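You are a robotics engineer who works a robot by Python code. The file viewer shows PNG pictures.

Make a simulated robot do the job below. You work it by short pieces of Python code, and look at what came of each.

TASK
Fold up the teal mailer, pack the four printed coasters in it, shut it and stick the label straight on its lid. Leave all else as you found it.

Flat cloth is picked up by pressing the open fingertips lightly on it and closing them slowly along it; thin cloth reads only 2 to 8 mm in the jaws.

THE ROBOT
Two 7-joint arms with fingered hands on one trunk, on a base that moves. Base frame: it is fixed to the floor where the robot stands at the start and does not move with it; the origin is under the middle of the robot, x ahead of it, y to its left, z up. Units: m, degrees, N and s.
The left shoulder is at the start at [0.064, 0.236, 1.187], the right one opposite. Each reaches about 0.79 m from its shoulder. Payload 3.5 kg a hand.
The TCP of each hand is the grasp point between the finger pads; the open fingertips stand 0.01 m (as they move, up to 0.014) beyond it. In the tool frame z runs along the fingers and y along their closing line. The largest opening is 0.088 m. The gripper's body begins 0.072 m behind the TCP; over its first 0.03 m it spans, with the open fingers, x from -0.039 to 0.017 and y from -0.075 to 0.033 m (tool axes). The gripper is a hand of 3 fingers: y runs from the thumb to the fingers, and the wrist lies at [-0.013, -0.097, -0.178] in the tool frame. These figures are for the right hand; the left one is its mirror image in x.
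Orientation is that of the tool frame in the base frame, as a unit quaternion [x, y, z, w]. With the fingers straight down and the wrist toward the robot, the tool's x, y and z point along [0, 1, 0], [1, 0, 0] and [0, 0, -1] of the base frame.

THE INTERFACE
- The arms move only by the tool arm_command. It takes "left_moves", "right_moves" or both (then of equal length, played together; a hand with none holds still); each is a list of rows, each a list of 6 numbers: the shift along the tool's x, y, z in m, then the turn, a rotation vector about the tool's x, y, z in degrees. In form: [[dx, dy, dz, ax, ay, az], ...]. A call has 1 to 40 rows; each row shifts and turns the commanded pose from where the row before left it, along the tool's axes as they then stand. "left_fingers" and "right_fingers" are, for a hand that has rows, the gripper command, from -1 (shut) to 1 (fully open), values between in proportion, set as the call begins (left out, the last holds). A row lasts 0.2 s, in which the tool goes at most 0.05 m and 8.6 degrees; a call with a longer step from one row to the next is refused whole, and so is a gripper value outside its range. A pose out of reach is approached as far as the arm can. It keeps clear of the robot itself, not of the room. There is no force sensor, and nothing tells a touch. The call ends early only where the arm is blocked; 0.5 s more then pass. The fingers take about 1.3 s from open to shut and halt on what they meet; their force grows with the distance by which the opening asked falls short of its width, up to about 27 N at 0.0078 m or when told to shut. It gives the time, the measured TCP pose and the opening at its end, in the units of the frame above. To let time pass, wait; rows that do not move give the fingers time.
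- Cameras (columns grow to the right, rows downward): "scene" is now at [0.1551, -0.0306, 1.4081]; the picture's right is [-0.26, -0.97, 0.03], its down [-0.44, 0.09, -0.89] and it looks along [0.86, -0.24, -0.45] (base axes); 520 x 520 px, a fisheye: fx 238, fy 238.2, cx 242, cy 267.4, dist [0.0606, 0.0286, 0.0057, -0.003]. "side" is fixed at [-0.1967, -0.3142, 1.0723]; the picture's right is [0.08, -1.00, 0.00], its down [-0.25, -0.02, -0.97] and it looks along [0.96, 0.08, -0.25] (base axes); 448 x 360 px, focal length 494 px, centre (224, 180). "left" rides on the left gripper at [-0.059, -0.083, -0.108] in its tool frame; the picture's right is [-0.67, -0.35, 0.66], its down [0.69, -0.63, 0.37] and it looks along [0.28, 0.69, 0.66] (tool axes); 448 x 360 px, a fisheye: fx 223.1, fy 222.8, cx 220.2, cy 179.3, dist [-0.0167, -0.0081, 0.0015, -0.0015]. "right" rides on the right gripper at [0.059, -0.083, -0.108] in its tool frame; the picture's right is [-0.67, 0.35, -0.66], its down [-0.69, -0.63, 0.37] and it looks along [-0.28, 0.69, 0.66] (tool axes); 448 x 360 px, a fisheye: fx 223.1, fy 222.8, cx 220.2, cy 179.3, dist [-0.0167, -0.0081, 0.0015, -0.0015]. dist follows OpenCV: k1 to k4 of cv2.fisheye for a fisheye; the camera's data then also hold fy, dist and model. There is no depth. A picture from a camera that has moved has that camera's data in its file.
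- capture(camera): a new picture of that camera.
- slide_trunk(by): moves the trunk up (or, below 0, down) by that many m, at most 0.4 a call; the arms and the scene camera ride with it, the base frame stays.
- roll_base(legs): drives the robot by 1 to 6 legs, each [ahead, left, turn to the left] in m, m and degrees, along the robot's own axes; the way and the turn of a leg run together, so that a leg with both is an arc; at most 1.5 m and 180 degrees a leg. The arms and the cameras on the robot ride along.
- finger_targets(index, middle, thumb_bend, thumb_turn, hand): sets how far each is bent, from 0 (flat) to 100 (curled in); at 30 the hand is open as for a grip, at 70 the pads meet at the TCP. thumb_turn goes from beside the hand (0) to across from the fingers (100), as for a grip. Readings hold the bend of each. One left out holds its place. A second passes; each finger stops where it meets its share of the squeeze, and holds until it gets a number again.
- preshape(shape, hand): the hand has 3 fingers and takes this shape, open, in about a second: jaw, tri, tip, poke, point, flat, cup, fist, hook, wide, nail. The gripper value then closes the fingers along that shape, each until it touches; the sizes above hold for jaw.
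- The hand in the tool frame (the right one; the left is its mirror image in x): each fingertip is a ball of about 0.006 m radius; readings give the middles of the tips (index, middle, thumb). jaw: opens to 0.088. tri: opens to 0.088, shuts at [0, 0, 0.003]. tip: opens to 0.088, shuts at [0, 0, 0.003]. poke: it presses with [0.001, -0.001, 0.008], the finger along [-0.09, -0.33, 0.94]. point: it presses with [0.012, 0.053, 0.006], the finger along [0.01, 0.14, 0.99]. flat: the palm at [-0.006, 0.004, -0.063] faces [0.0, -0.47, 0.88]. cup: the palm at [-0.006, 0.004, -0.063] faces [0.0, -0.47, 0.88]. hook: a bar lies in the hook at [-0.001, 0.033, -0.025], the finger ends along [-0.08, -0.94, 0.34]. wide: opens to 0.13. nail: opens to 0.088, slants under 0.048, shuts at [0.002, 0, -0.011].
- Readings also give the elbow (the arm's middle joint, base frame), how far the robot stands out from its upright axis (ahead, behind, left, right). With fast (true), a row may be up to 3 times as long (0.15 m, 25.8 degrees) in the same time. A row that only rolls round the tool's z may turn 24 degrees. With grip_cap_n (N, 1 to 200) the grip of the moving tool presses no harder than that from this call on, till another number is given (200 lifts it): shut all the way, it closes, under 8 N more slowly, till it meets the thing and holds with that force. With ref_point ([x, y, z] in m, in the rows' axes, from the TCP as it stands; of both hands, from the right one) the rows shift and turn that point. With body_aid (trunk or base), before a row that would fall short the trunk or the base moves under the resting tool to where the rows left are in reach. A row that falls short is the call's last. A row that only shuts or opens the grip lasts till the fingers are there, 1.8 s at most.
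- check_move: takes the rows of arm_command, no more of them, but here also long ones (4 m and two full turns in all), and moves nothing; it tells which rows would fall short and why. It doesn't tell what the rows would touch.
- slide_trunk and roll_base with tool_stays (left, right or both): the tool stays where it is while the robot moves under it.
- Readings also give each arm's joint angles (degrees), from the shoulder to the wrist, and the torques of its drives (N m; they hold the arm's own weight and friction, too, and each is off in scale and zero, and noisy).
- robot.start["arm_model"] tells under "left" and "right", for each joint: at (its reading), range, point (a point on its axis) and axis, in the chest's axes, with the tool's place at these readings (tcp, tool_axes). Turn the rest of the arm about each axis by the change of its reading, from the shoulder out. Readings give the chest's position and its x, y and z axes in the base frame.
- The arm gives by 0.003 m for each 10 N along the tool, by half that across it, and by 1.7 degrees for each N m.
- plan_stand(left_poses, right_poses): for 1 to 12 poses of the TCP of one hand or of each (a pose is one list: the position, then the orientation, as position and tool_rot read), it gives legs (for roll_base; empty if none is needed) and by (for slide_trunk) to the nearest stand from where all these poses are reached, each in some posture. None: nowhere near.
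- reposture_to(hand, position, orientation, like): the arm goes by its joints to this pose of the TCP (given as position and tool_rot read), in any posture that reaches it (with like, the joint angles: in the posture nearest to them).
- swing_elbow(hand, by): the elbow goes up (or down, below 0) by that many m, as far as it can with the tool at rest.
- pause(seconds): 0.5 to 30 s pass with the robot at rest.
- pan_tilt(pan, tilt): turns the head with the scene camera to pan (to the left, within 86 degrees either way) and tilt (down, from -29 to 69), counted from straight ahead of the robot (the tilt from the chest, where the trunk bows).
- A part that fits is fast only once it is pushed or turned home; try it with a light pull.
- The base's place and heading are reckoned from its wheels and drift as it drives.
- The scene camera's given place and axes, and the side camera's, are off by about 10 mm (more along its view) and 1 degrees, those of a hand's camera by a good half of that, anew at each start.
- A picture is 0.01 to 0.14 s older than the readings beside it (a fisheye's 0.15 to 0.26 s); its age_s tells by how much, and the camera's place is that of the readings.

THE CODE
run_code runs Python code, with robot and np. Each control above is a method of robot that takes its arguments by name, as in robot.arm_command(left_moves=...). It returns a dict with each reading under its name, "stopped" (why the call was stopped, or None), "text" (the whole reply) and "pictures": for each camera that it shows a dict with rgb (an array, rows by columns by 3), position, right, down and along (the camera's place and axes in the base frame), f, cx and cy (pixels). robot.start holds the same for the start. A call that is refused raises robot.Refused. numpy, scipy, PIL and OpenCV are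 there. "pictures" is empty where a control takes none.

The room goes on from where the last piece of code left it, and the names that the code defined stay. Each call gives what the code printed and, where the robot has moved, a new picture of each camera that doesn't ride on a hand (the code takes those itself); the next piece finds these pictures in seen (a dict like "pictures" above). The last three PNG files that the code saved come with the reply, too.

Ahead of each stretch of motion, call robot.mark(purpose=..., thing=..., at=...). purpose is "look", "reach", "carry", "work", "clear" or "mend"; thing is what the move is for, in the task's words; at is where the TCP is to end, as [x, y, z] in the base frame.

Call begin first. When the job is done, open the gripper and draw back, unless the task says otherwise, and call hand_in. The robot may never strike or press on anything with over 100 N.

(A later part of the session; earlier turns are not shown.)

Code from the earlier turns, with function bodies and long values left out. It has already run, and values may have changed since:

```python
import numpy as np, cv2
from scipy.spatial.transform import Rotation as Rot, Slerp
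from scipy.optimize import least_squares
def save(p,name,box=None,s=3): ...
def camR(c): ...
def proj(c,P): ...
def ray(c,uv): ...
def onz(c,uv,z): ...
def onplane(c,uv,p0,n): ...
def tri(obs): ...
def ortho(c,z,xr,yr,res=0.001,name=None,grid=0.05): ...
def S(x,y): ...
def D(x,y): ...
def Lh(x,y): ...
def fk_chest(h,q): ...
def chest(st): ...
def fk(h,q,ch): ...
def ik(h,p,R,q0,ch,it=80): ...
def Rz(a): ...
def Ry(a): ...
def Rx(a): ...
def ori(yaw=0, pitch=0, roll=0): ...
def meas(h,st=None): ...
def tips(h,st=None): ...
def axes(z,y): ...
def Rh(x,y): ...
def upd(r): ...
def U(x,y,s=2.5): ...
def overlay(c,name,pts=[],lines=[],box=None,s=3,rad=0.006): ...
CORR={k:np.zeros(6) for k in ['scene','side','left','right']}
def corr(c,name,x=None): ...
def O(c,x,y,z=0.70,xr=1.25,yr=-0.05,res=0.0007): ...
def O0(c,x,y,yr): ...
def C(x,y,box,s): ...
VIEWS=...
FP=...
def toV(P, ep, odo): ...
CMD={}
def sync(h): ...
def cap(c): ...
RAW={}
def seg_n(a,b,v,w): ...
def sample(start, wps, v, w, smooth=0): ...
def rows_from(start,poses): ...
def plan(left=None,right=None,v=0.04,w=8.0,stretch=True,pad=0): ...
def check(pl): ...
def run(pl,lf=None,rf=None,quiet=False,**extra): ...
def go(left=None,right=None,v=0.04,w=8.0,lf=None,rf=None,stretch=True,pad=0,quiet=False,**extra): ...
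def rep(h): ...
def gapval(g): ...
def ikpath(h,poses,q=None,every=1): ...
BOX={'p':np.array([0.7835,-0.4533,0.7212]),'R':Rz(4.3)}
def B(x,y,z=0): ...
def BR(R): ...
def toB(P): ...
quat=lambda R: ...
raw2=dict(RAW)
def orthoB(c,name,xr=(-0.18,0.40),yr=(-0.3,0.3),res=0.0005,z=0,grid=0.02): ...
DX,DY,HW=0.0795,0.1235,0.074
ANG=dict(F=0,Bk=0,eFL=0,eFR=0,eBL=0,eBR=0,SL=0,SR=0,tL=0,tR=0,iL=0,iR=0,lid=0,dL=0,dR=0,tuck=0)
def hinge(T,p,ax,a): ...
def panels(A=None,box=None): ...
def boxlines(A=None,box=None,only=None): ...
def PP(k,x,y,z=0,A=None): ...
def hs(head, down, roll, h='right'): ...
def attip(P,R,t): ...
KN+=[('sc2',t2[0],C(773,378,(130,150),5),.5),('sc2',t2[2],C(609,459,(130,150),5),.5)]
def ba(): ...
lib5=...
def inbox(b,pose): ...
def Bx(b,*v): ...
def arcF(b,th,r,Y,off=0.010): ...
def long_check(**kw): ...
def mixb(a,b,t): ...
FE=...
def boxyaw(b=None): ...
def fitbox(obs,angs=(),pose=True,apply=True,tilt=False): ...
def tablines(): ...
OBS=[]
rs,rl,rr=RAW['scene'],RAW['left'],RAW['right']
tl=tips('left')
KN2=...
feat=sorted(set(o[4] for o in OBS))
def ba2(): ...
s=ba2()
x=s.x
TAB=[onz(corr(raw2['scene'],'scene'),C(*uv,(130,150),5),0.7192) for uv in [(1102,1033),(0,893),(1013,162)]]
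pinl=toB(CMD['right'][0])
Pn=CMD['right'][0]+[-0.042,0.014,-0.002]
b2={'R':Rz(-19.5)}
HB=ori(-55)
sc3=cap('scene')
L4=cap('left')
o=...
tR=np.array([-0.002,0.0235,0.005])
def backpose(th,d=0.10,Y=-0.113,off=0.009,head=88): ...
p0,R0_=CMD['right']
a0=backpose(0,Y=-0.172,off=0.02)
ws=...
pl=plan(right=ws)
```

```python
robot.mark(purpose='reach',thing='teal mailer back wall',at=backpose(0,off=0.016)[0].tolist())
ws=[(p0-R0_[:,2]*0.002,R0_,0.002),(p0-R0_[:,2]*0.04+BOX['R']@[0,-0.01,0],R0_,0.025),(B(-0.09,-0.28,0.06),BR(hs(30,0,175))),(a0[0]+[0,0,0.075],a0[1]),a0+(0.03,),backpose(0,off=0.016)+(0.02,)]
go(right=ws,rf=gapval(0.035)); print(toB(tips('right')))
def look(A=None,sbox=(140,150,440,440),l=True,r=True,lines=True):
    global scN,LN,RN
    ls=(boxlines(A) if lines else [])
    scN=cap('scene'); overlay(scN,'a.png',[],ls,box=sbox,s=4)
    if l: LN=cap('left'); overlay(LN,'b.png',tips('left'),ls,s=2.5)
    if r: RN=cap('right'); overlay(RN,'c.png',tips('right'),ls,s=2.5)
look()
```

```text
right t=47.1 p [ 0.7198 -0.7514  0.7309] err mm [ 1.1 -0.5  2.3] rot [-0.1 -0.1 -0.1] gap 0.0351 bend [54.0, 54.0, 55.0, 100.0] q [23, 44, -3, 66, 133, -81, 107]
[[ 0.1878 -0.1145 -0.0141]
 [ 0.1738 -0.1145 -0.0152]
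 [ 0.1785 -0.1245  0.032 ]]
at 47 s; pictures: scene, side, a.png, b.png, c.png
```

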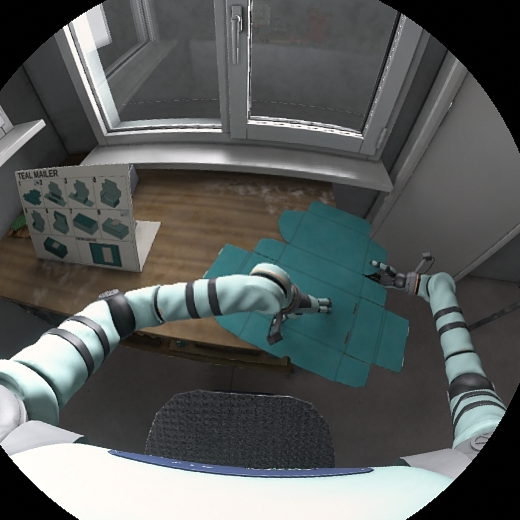

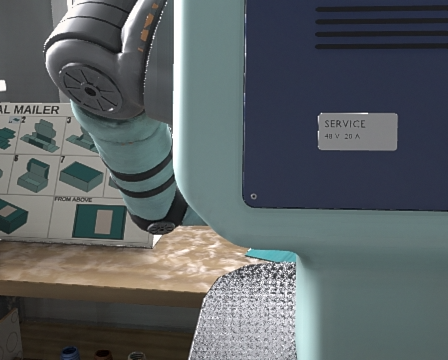

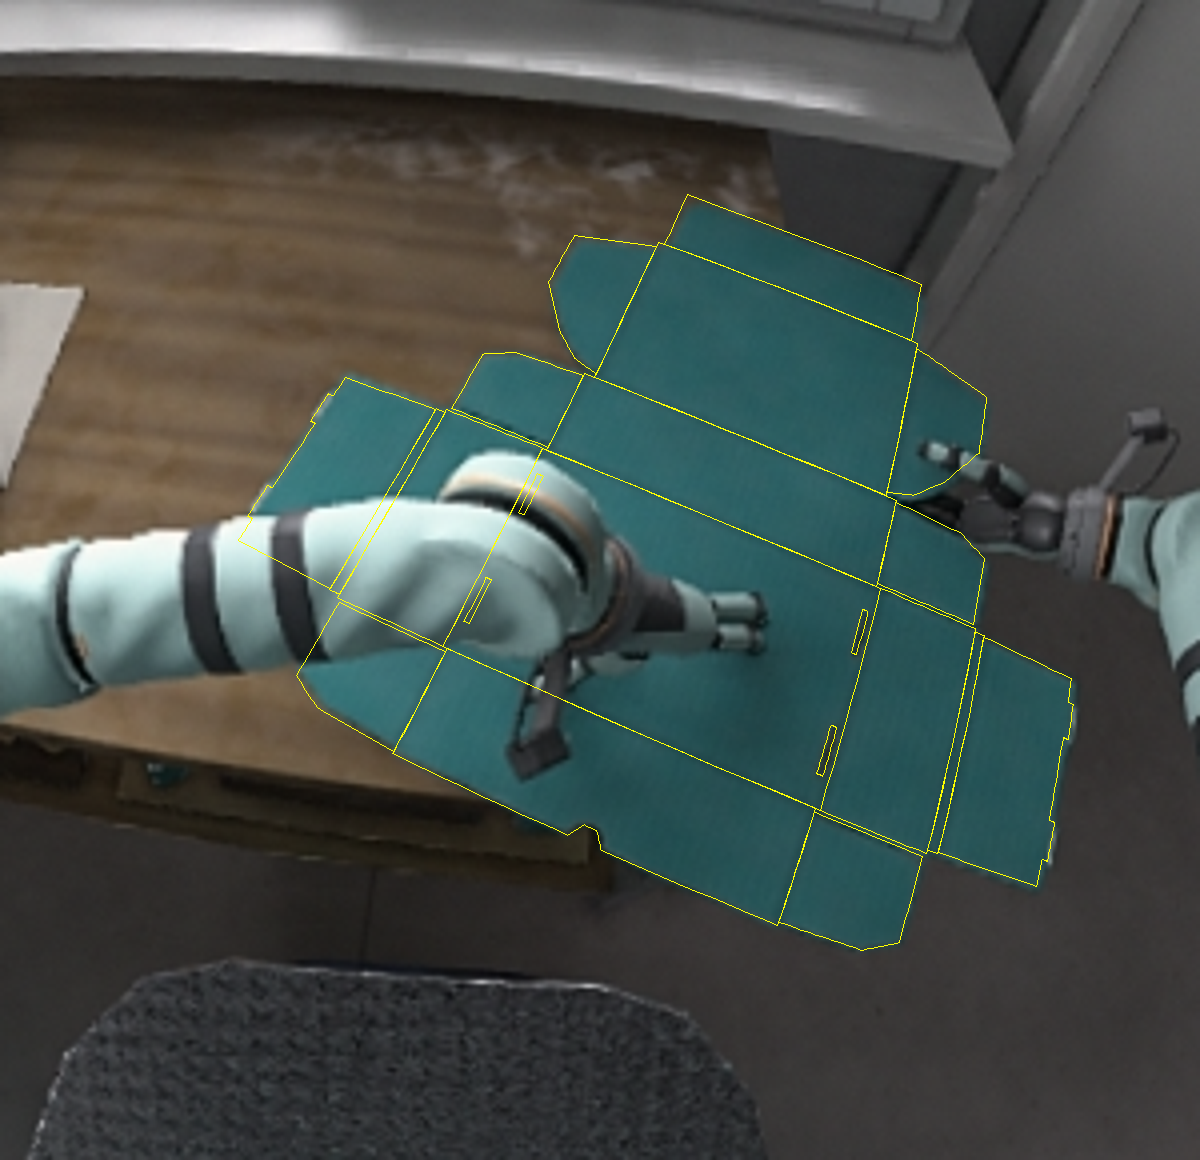

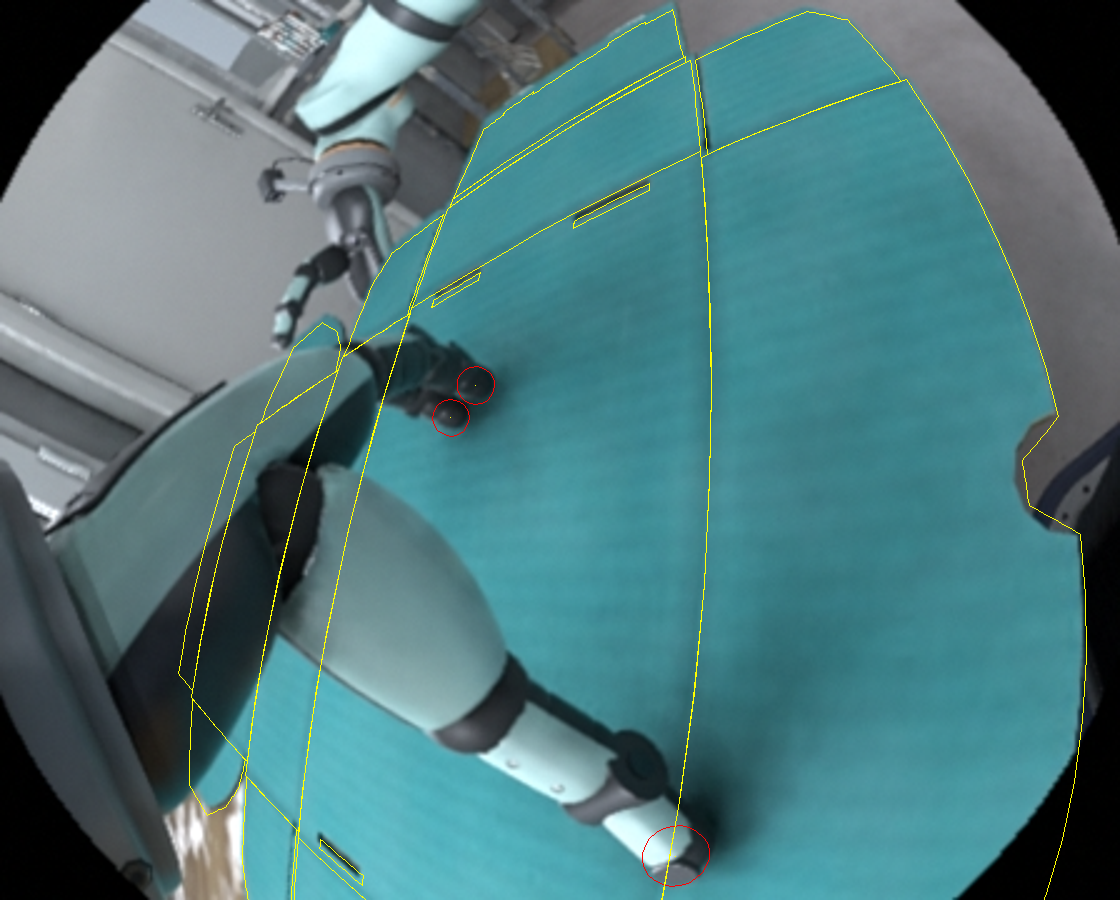

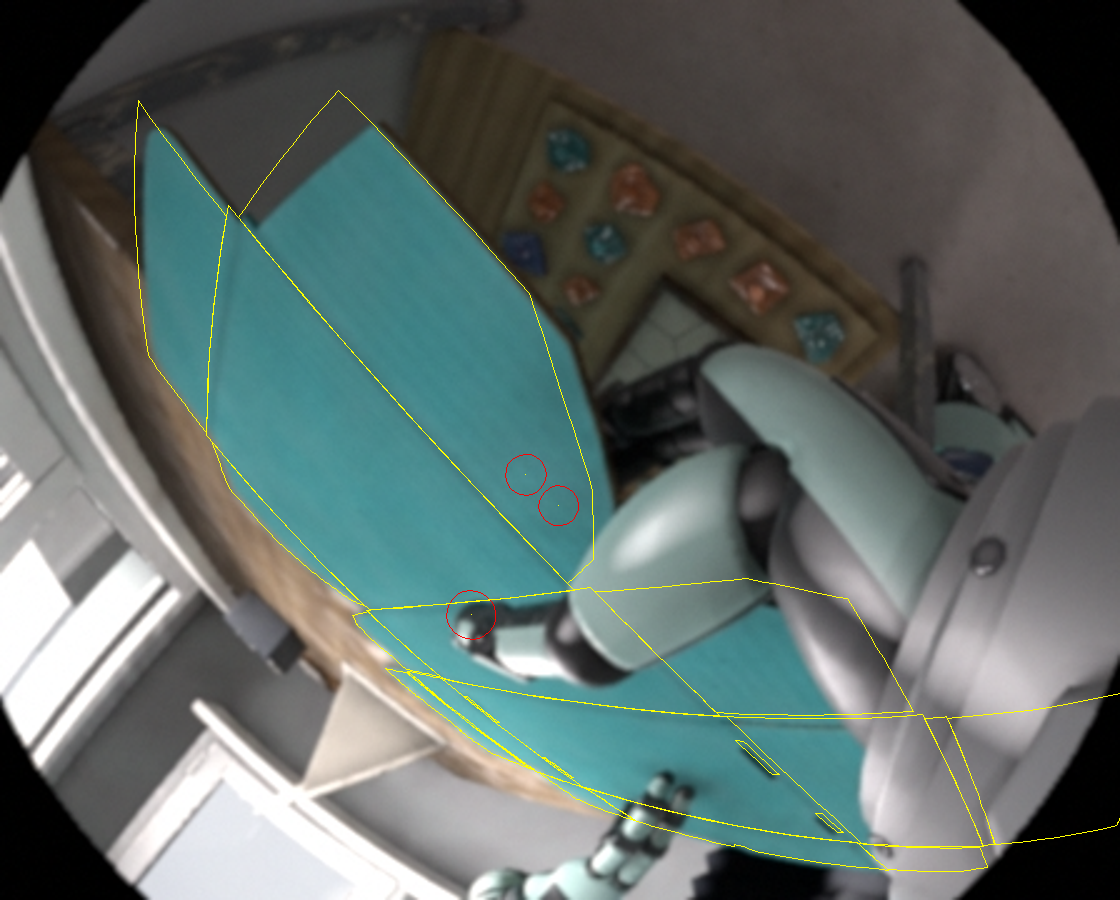

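```python
keep=dict(ANG)
lib5=lib5.replace("(.156,s*.1125),(.163,s*.132),(.183,s*.152),(.225,s*.177),(.283,s*.177),(.303,s*.1125)","(.155,s*.1125),(.160,s*.131),(.180,s*.156),(.214,s*.177),(.274,s*.177),(.299,s*.1125)").replace('.309','.305').replace('.378','.368')
exec(lib5); ANG.update(keep)
FE.update(tuL=('tuck',.368,.107),tuR=('tuck',.368,-.107),liL=('lid',.305,.11),liR=('lid',.305,-.11),dR1=('dR',.274,-.177),dL1=('dL',.274,.177),dR0=('dR',.214,-.177),dL0=('dL',.214,.177))
robot.mark(purpose='work',thing='teal mailer back wall',at=backpose(110)[0].tolist())
go(right=[backpose(t) for t in range(0,61,10)],v=0.015,w=8)
look({'Bk':60}); rep('left')
```

```text
right t=49.2 p [ 0.6647 -0.7275  0.8233] err mm [-0.7  1.   3. ] rot [-0.4 -0.3 -0.2] gap 0.0344 bend [56.0, 54.0, 54.0, 100.0] q [4, 36, 15, 103, 115, -64, 80]
left t=49.2 p [ 0.5644 -0.5482  0.7167] err mm [ 1.1 -1.7  4. ] rot [-0.9 -0.2 -0.2] gap 0.13 bend [13.0, 15.0, 0.0, 100.0] q [56, 16, -63, 99, 61, -72, 27]
at 49 s; pictures: scene, side, a.png, b.png, c.png
```

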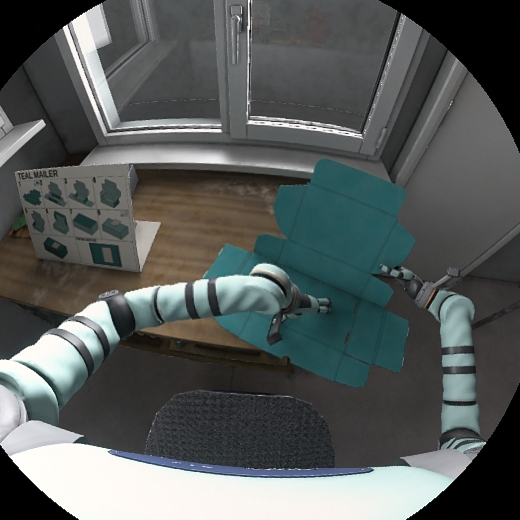

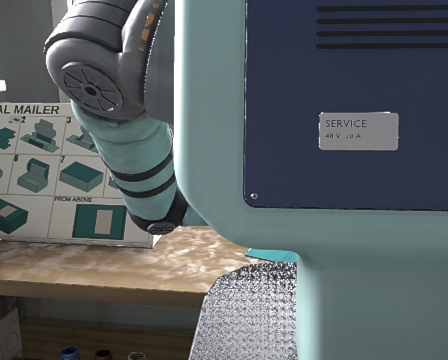

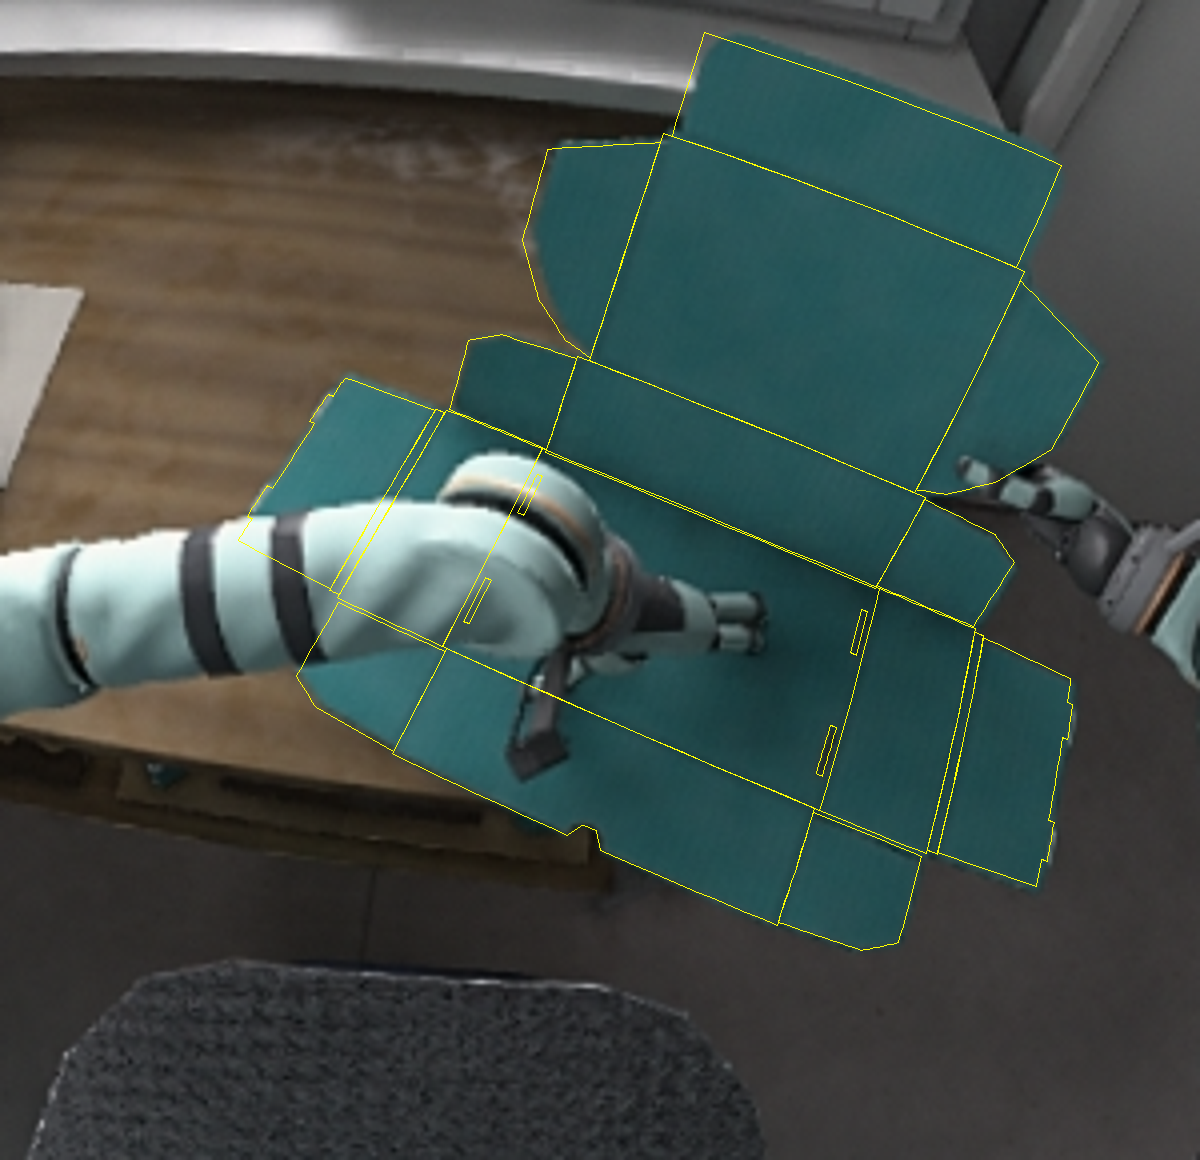

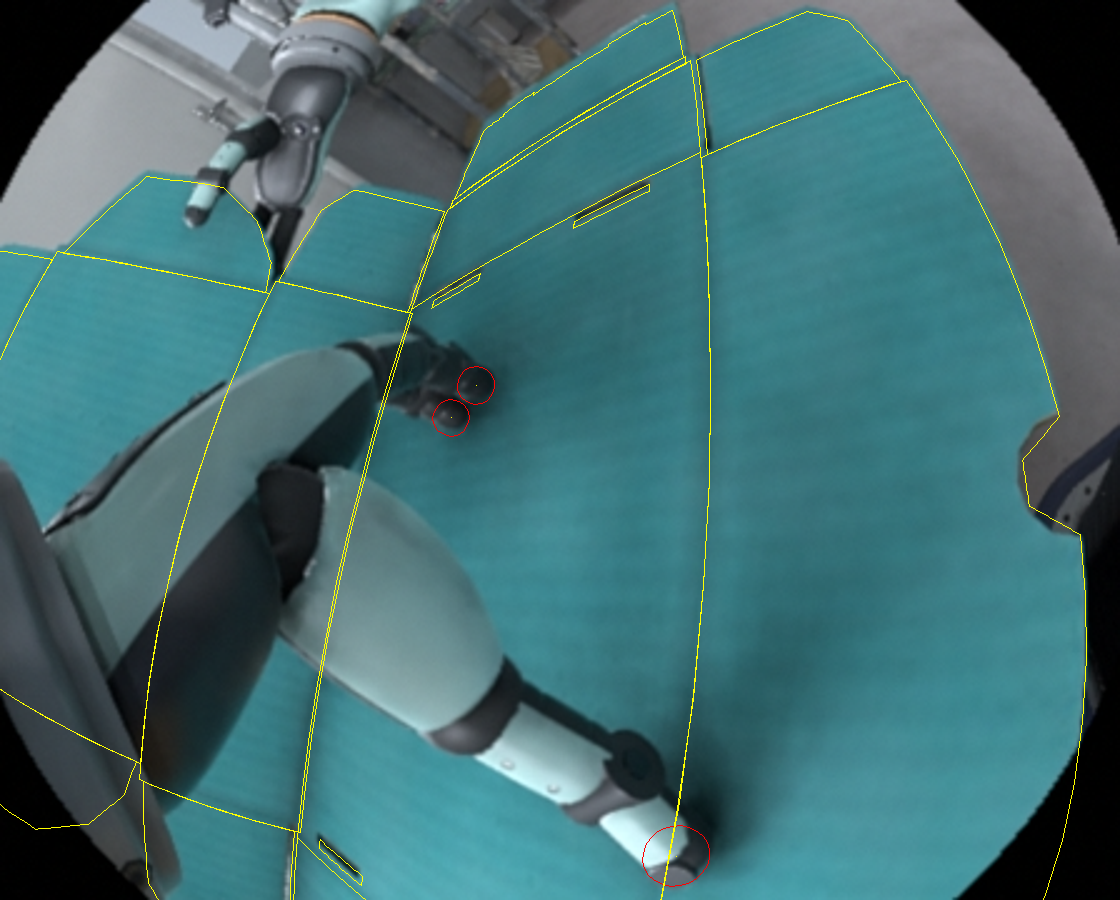

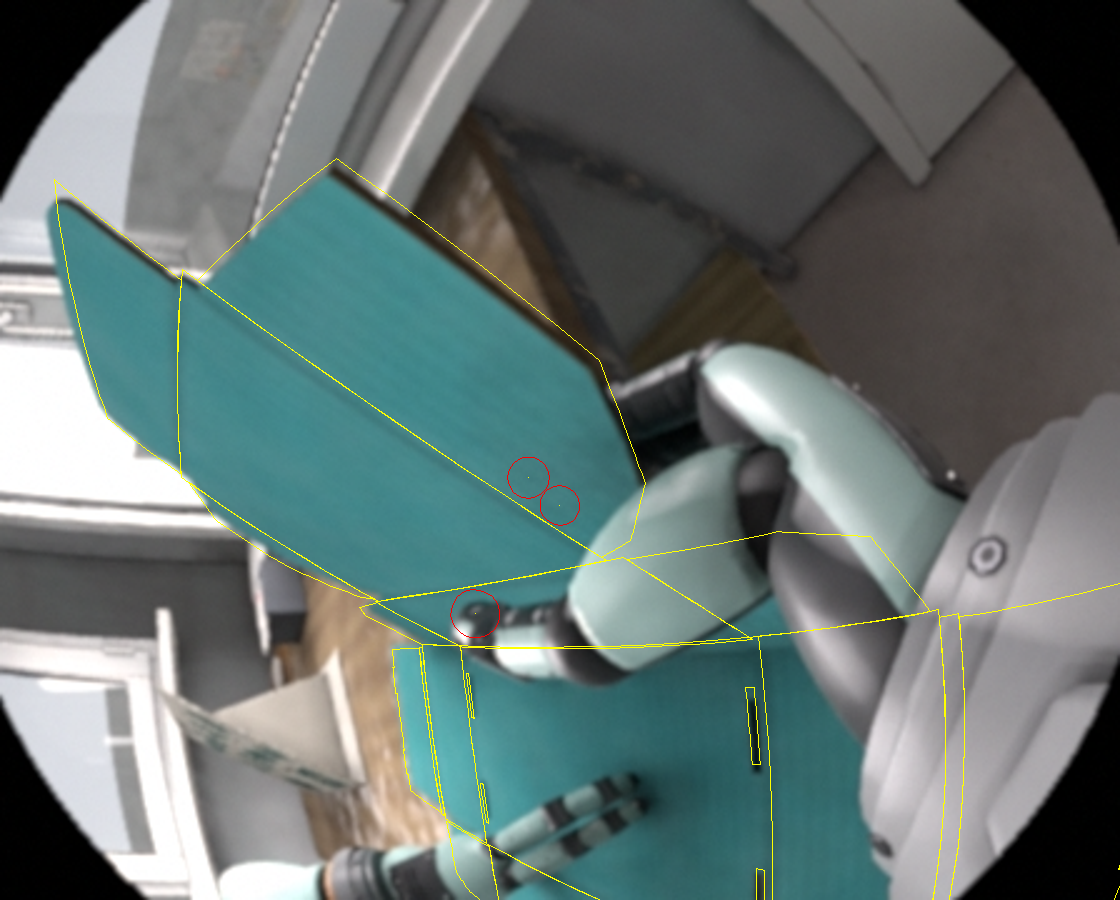

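```python
go(right=[backpose(t) for t in (70,80,90,100,112)],v=0.015,w=8)
s112=cap('scene'); 
go(right=[backpose(t) for t in (100,90,82)],v=0.02,w=8)
look({'Bk':90},sbox=(140,110,440,440)); overlay(s112,'b.png',[],boxlines({'Bk':112}),box=(140,110,440,440),s=4)
```

```text
right t=51.1 p [ 0.5793 -0.6922  0.828 ] err mm [-0.5  1.1  2.7] rot [-0.  -0.4  0.1] gap 0.0352 bend [54.0, 55.0, 54.0, 100.0] q [-10, 17, 22, 117, 118, -65, 46]
right t=52.2 p [ 0.6291 -0.7134  0.8346] err mm [-0.8  0.5  2.7] rot [ 0.1 -0.3  0.3] gap 0.0345 bend [54.0, 54.0, 54.0, 100.0] q [-2, 28, 20, 110, 114, -63, 66]
at 52 s; pictures: scene, side, a.png, c.png, b.png
```

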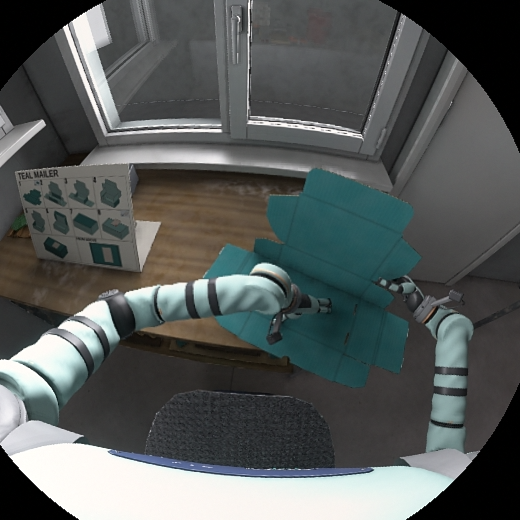

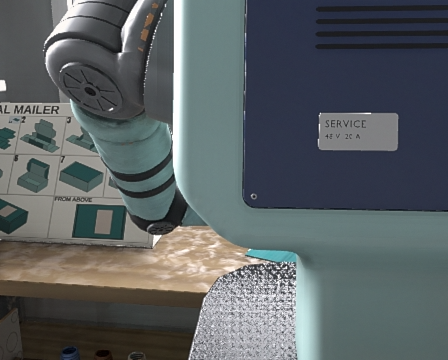

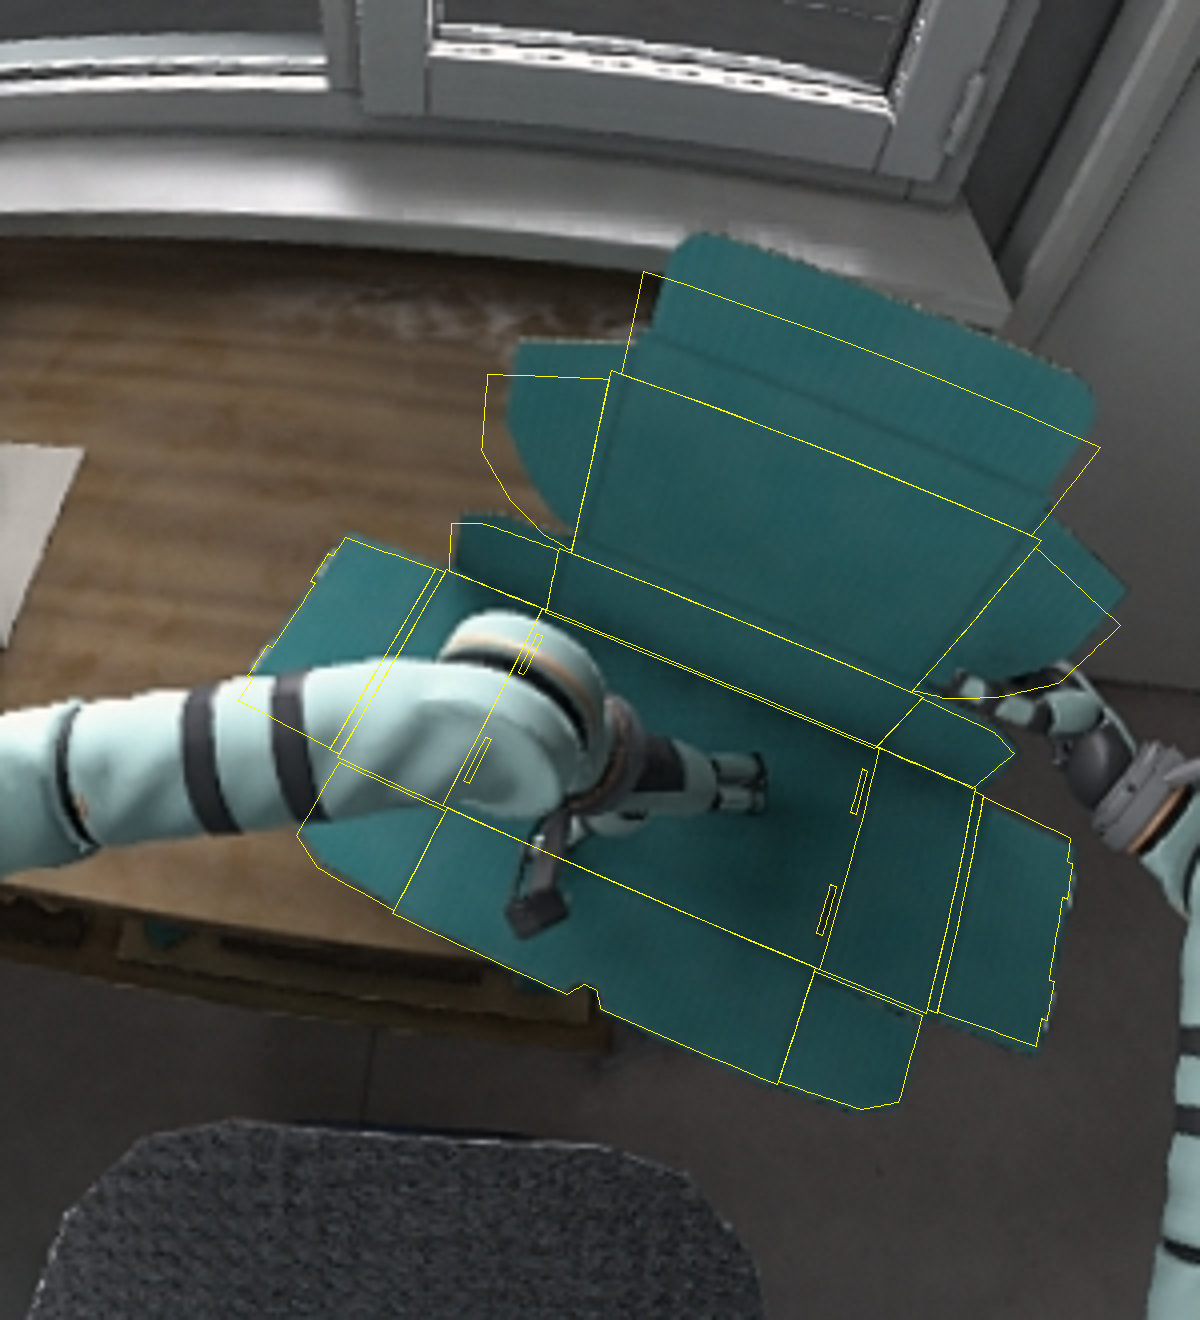

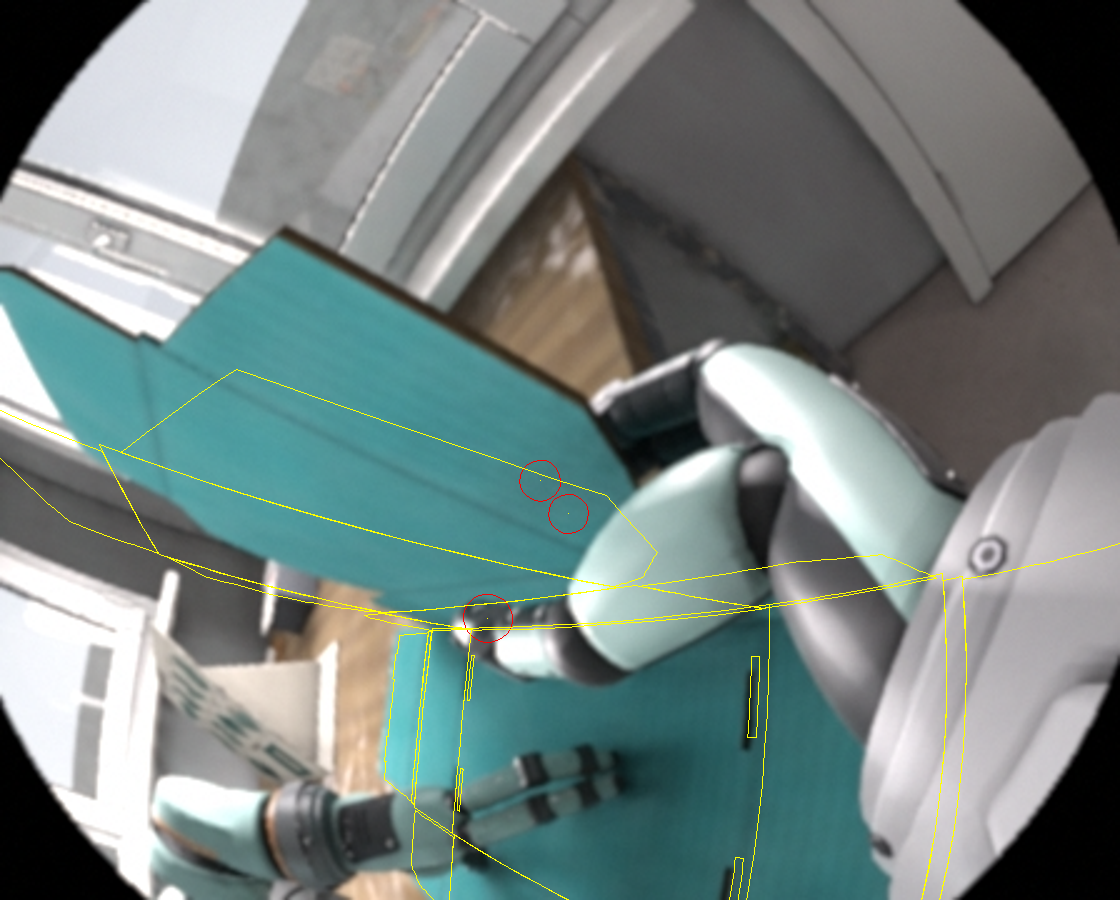

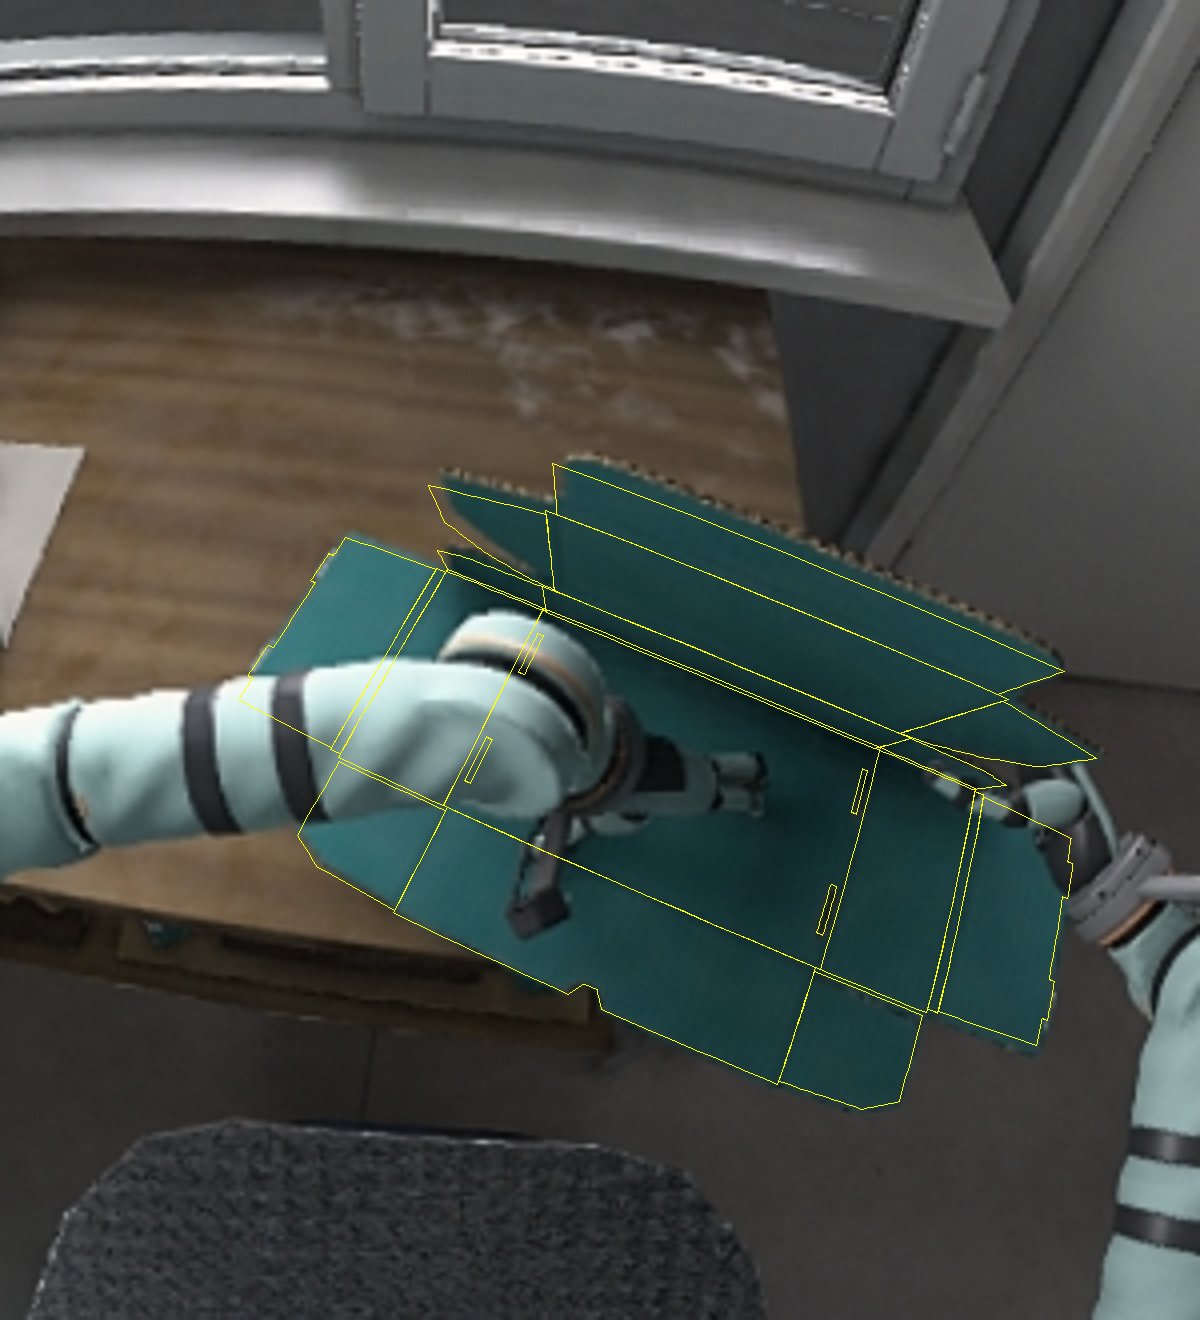

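```python
def Sx(x,y,box=(140,110)): return C(x,y,box,4)
o=[(scN,n,Sx(*uv)) for n,uv in dict(dL1=(518,341),dR1=(1125,592),liL=(636,338),liR=(1052,508),eLf=(461,513)).items()]
o+=[(RN,n,U(*uv)) for n,uv in dict(dR1=(287,233),liR=(143,337)).items()]
fitbox(o,['Bk','lid'],pose=False)
def tipdist(h,k):
    R,t=panels()[1][k]; return (tips(h)-t)@R
print(tipdist('right','lid'))
fitbox([(s112,n,Sx(*uv)) for n,uv in dict(dL1=(443,472),dR1=(1103,752),liL=(556,497),liR=(1003,692)).items()],['Bk'],pose=False,apply=False)
```

```text
pose [  0.599   -0.5701 -22.2598] {'Bk': np.float64(82.7), 'lid': np.float64(0.2)} res [-3.2  2.1 -1.3 -0.1 -0.9  0.9 -3.4 -2.  -1.2  1.   7.   0.   1.3  3.5]
[[ 0.1897 -0.1153 -0.0122]
 [ 0.1766 -0.1136 -0.007 ]
 [ 0.2007 -0.1232  0.0325]]
pose [  0.599   -0.5701 -22.2598] {'Bk': np.float64(110.3)} res [-2.6  1.  -0.9 -0.9 -0.   0.9  1.1 -1.8]
at 52 s; pictures: none, as the robot has not moved
```

```python
go(right=[backpose(t) for t in (70,58)],v=0.015,w=8)
look({'Bk':62},sbox=(140,110,440,440),l=False)
```

```text
right t=53.2 p [ 0.6673 -0.73    0.8216] err mm [-1.  -0.3  3. ] rot [ 0.2 -0.2 -0.2] gap 0.0353 bend [54.0, 55.0, 54.0, 100.0] q [4, 36, 15, 101, 116, -64, 81]
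at 53 s; pictures: scene, side, a.png, c.png
```

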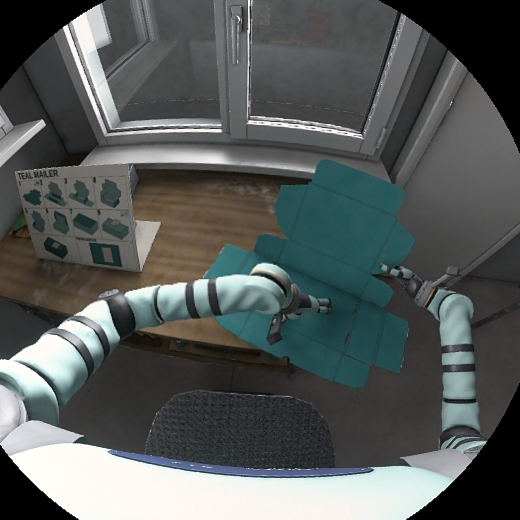

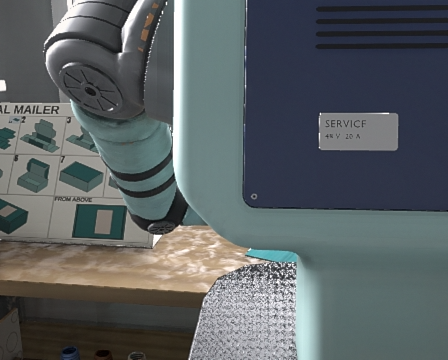

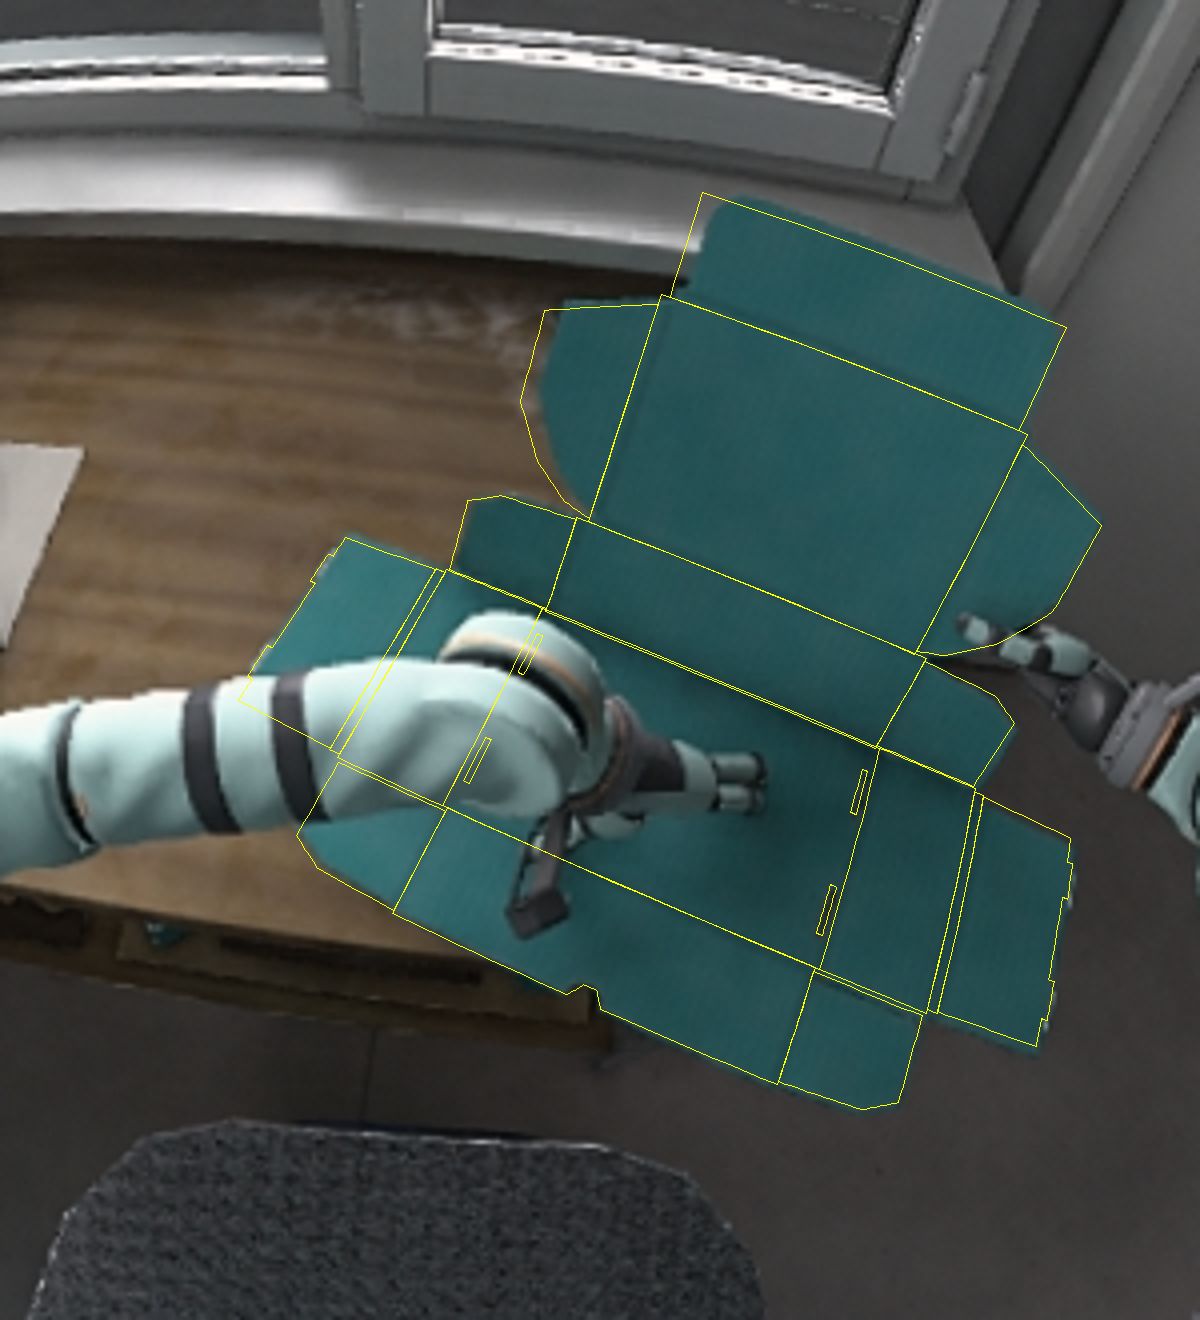

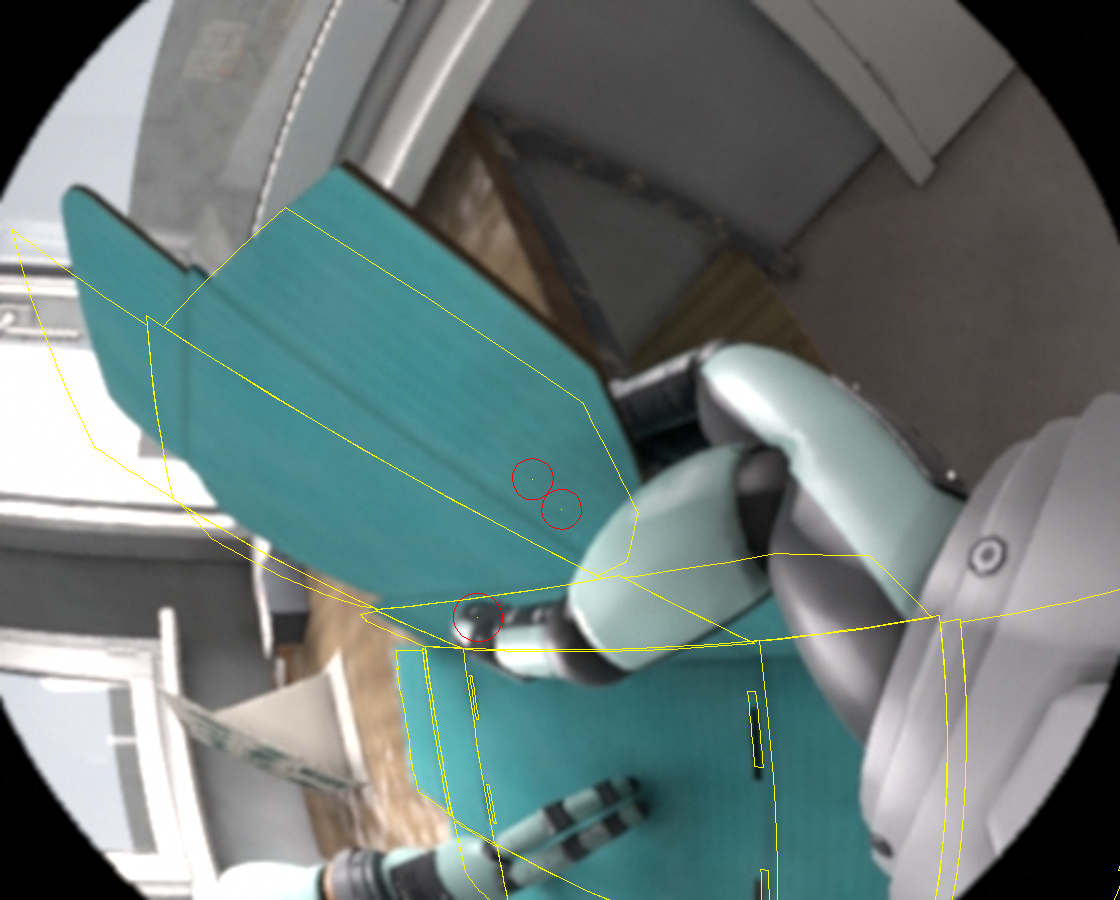

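```python
robot.mark(purpose='look',thing='teal mailer back wall',at=backpose(40)[0].tolist())
go(right=[backpose(t) for t in (50,40)],v=0.015,w=8)
look({'Bk':40},sbox=(140,110,440,440),l=False)
```

```text
right t=54.3 p [ 0.6916 -0.7392  0.8015] err mm [-0.2  0.3  2.7] rot [ 0.  -0.7  0.1] gap 0.0355 bend [54.0, 54.0, 54.0, 100.0] q [10, 41, 10, 92, 120, -67, 89]
at 54 s; pictures: scene, side, a.png, c.png
```

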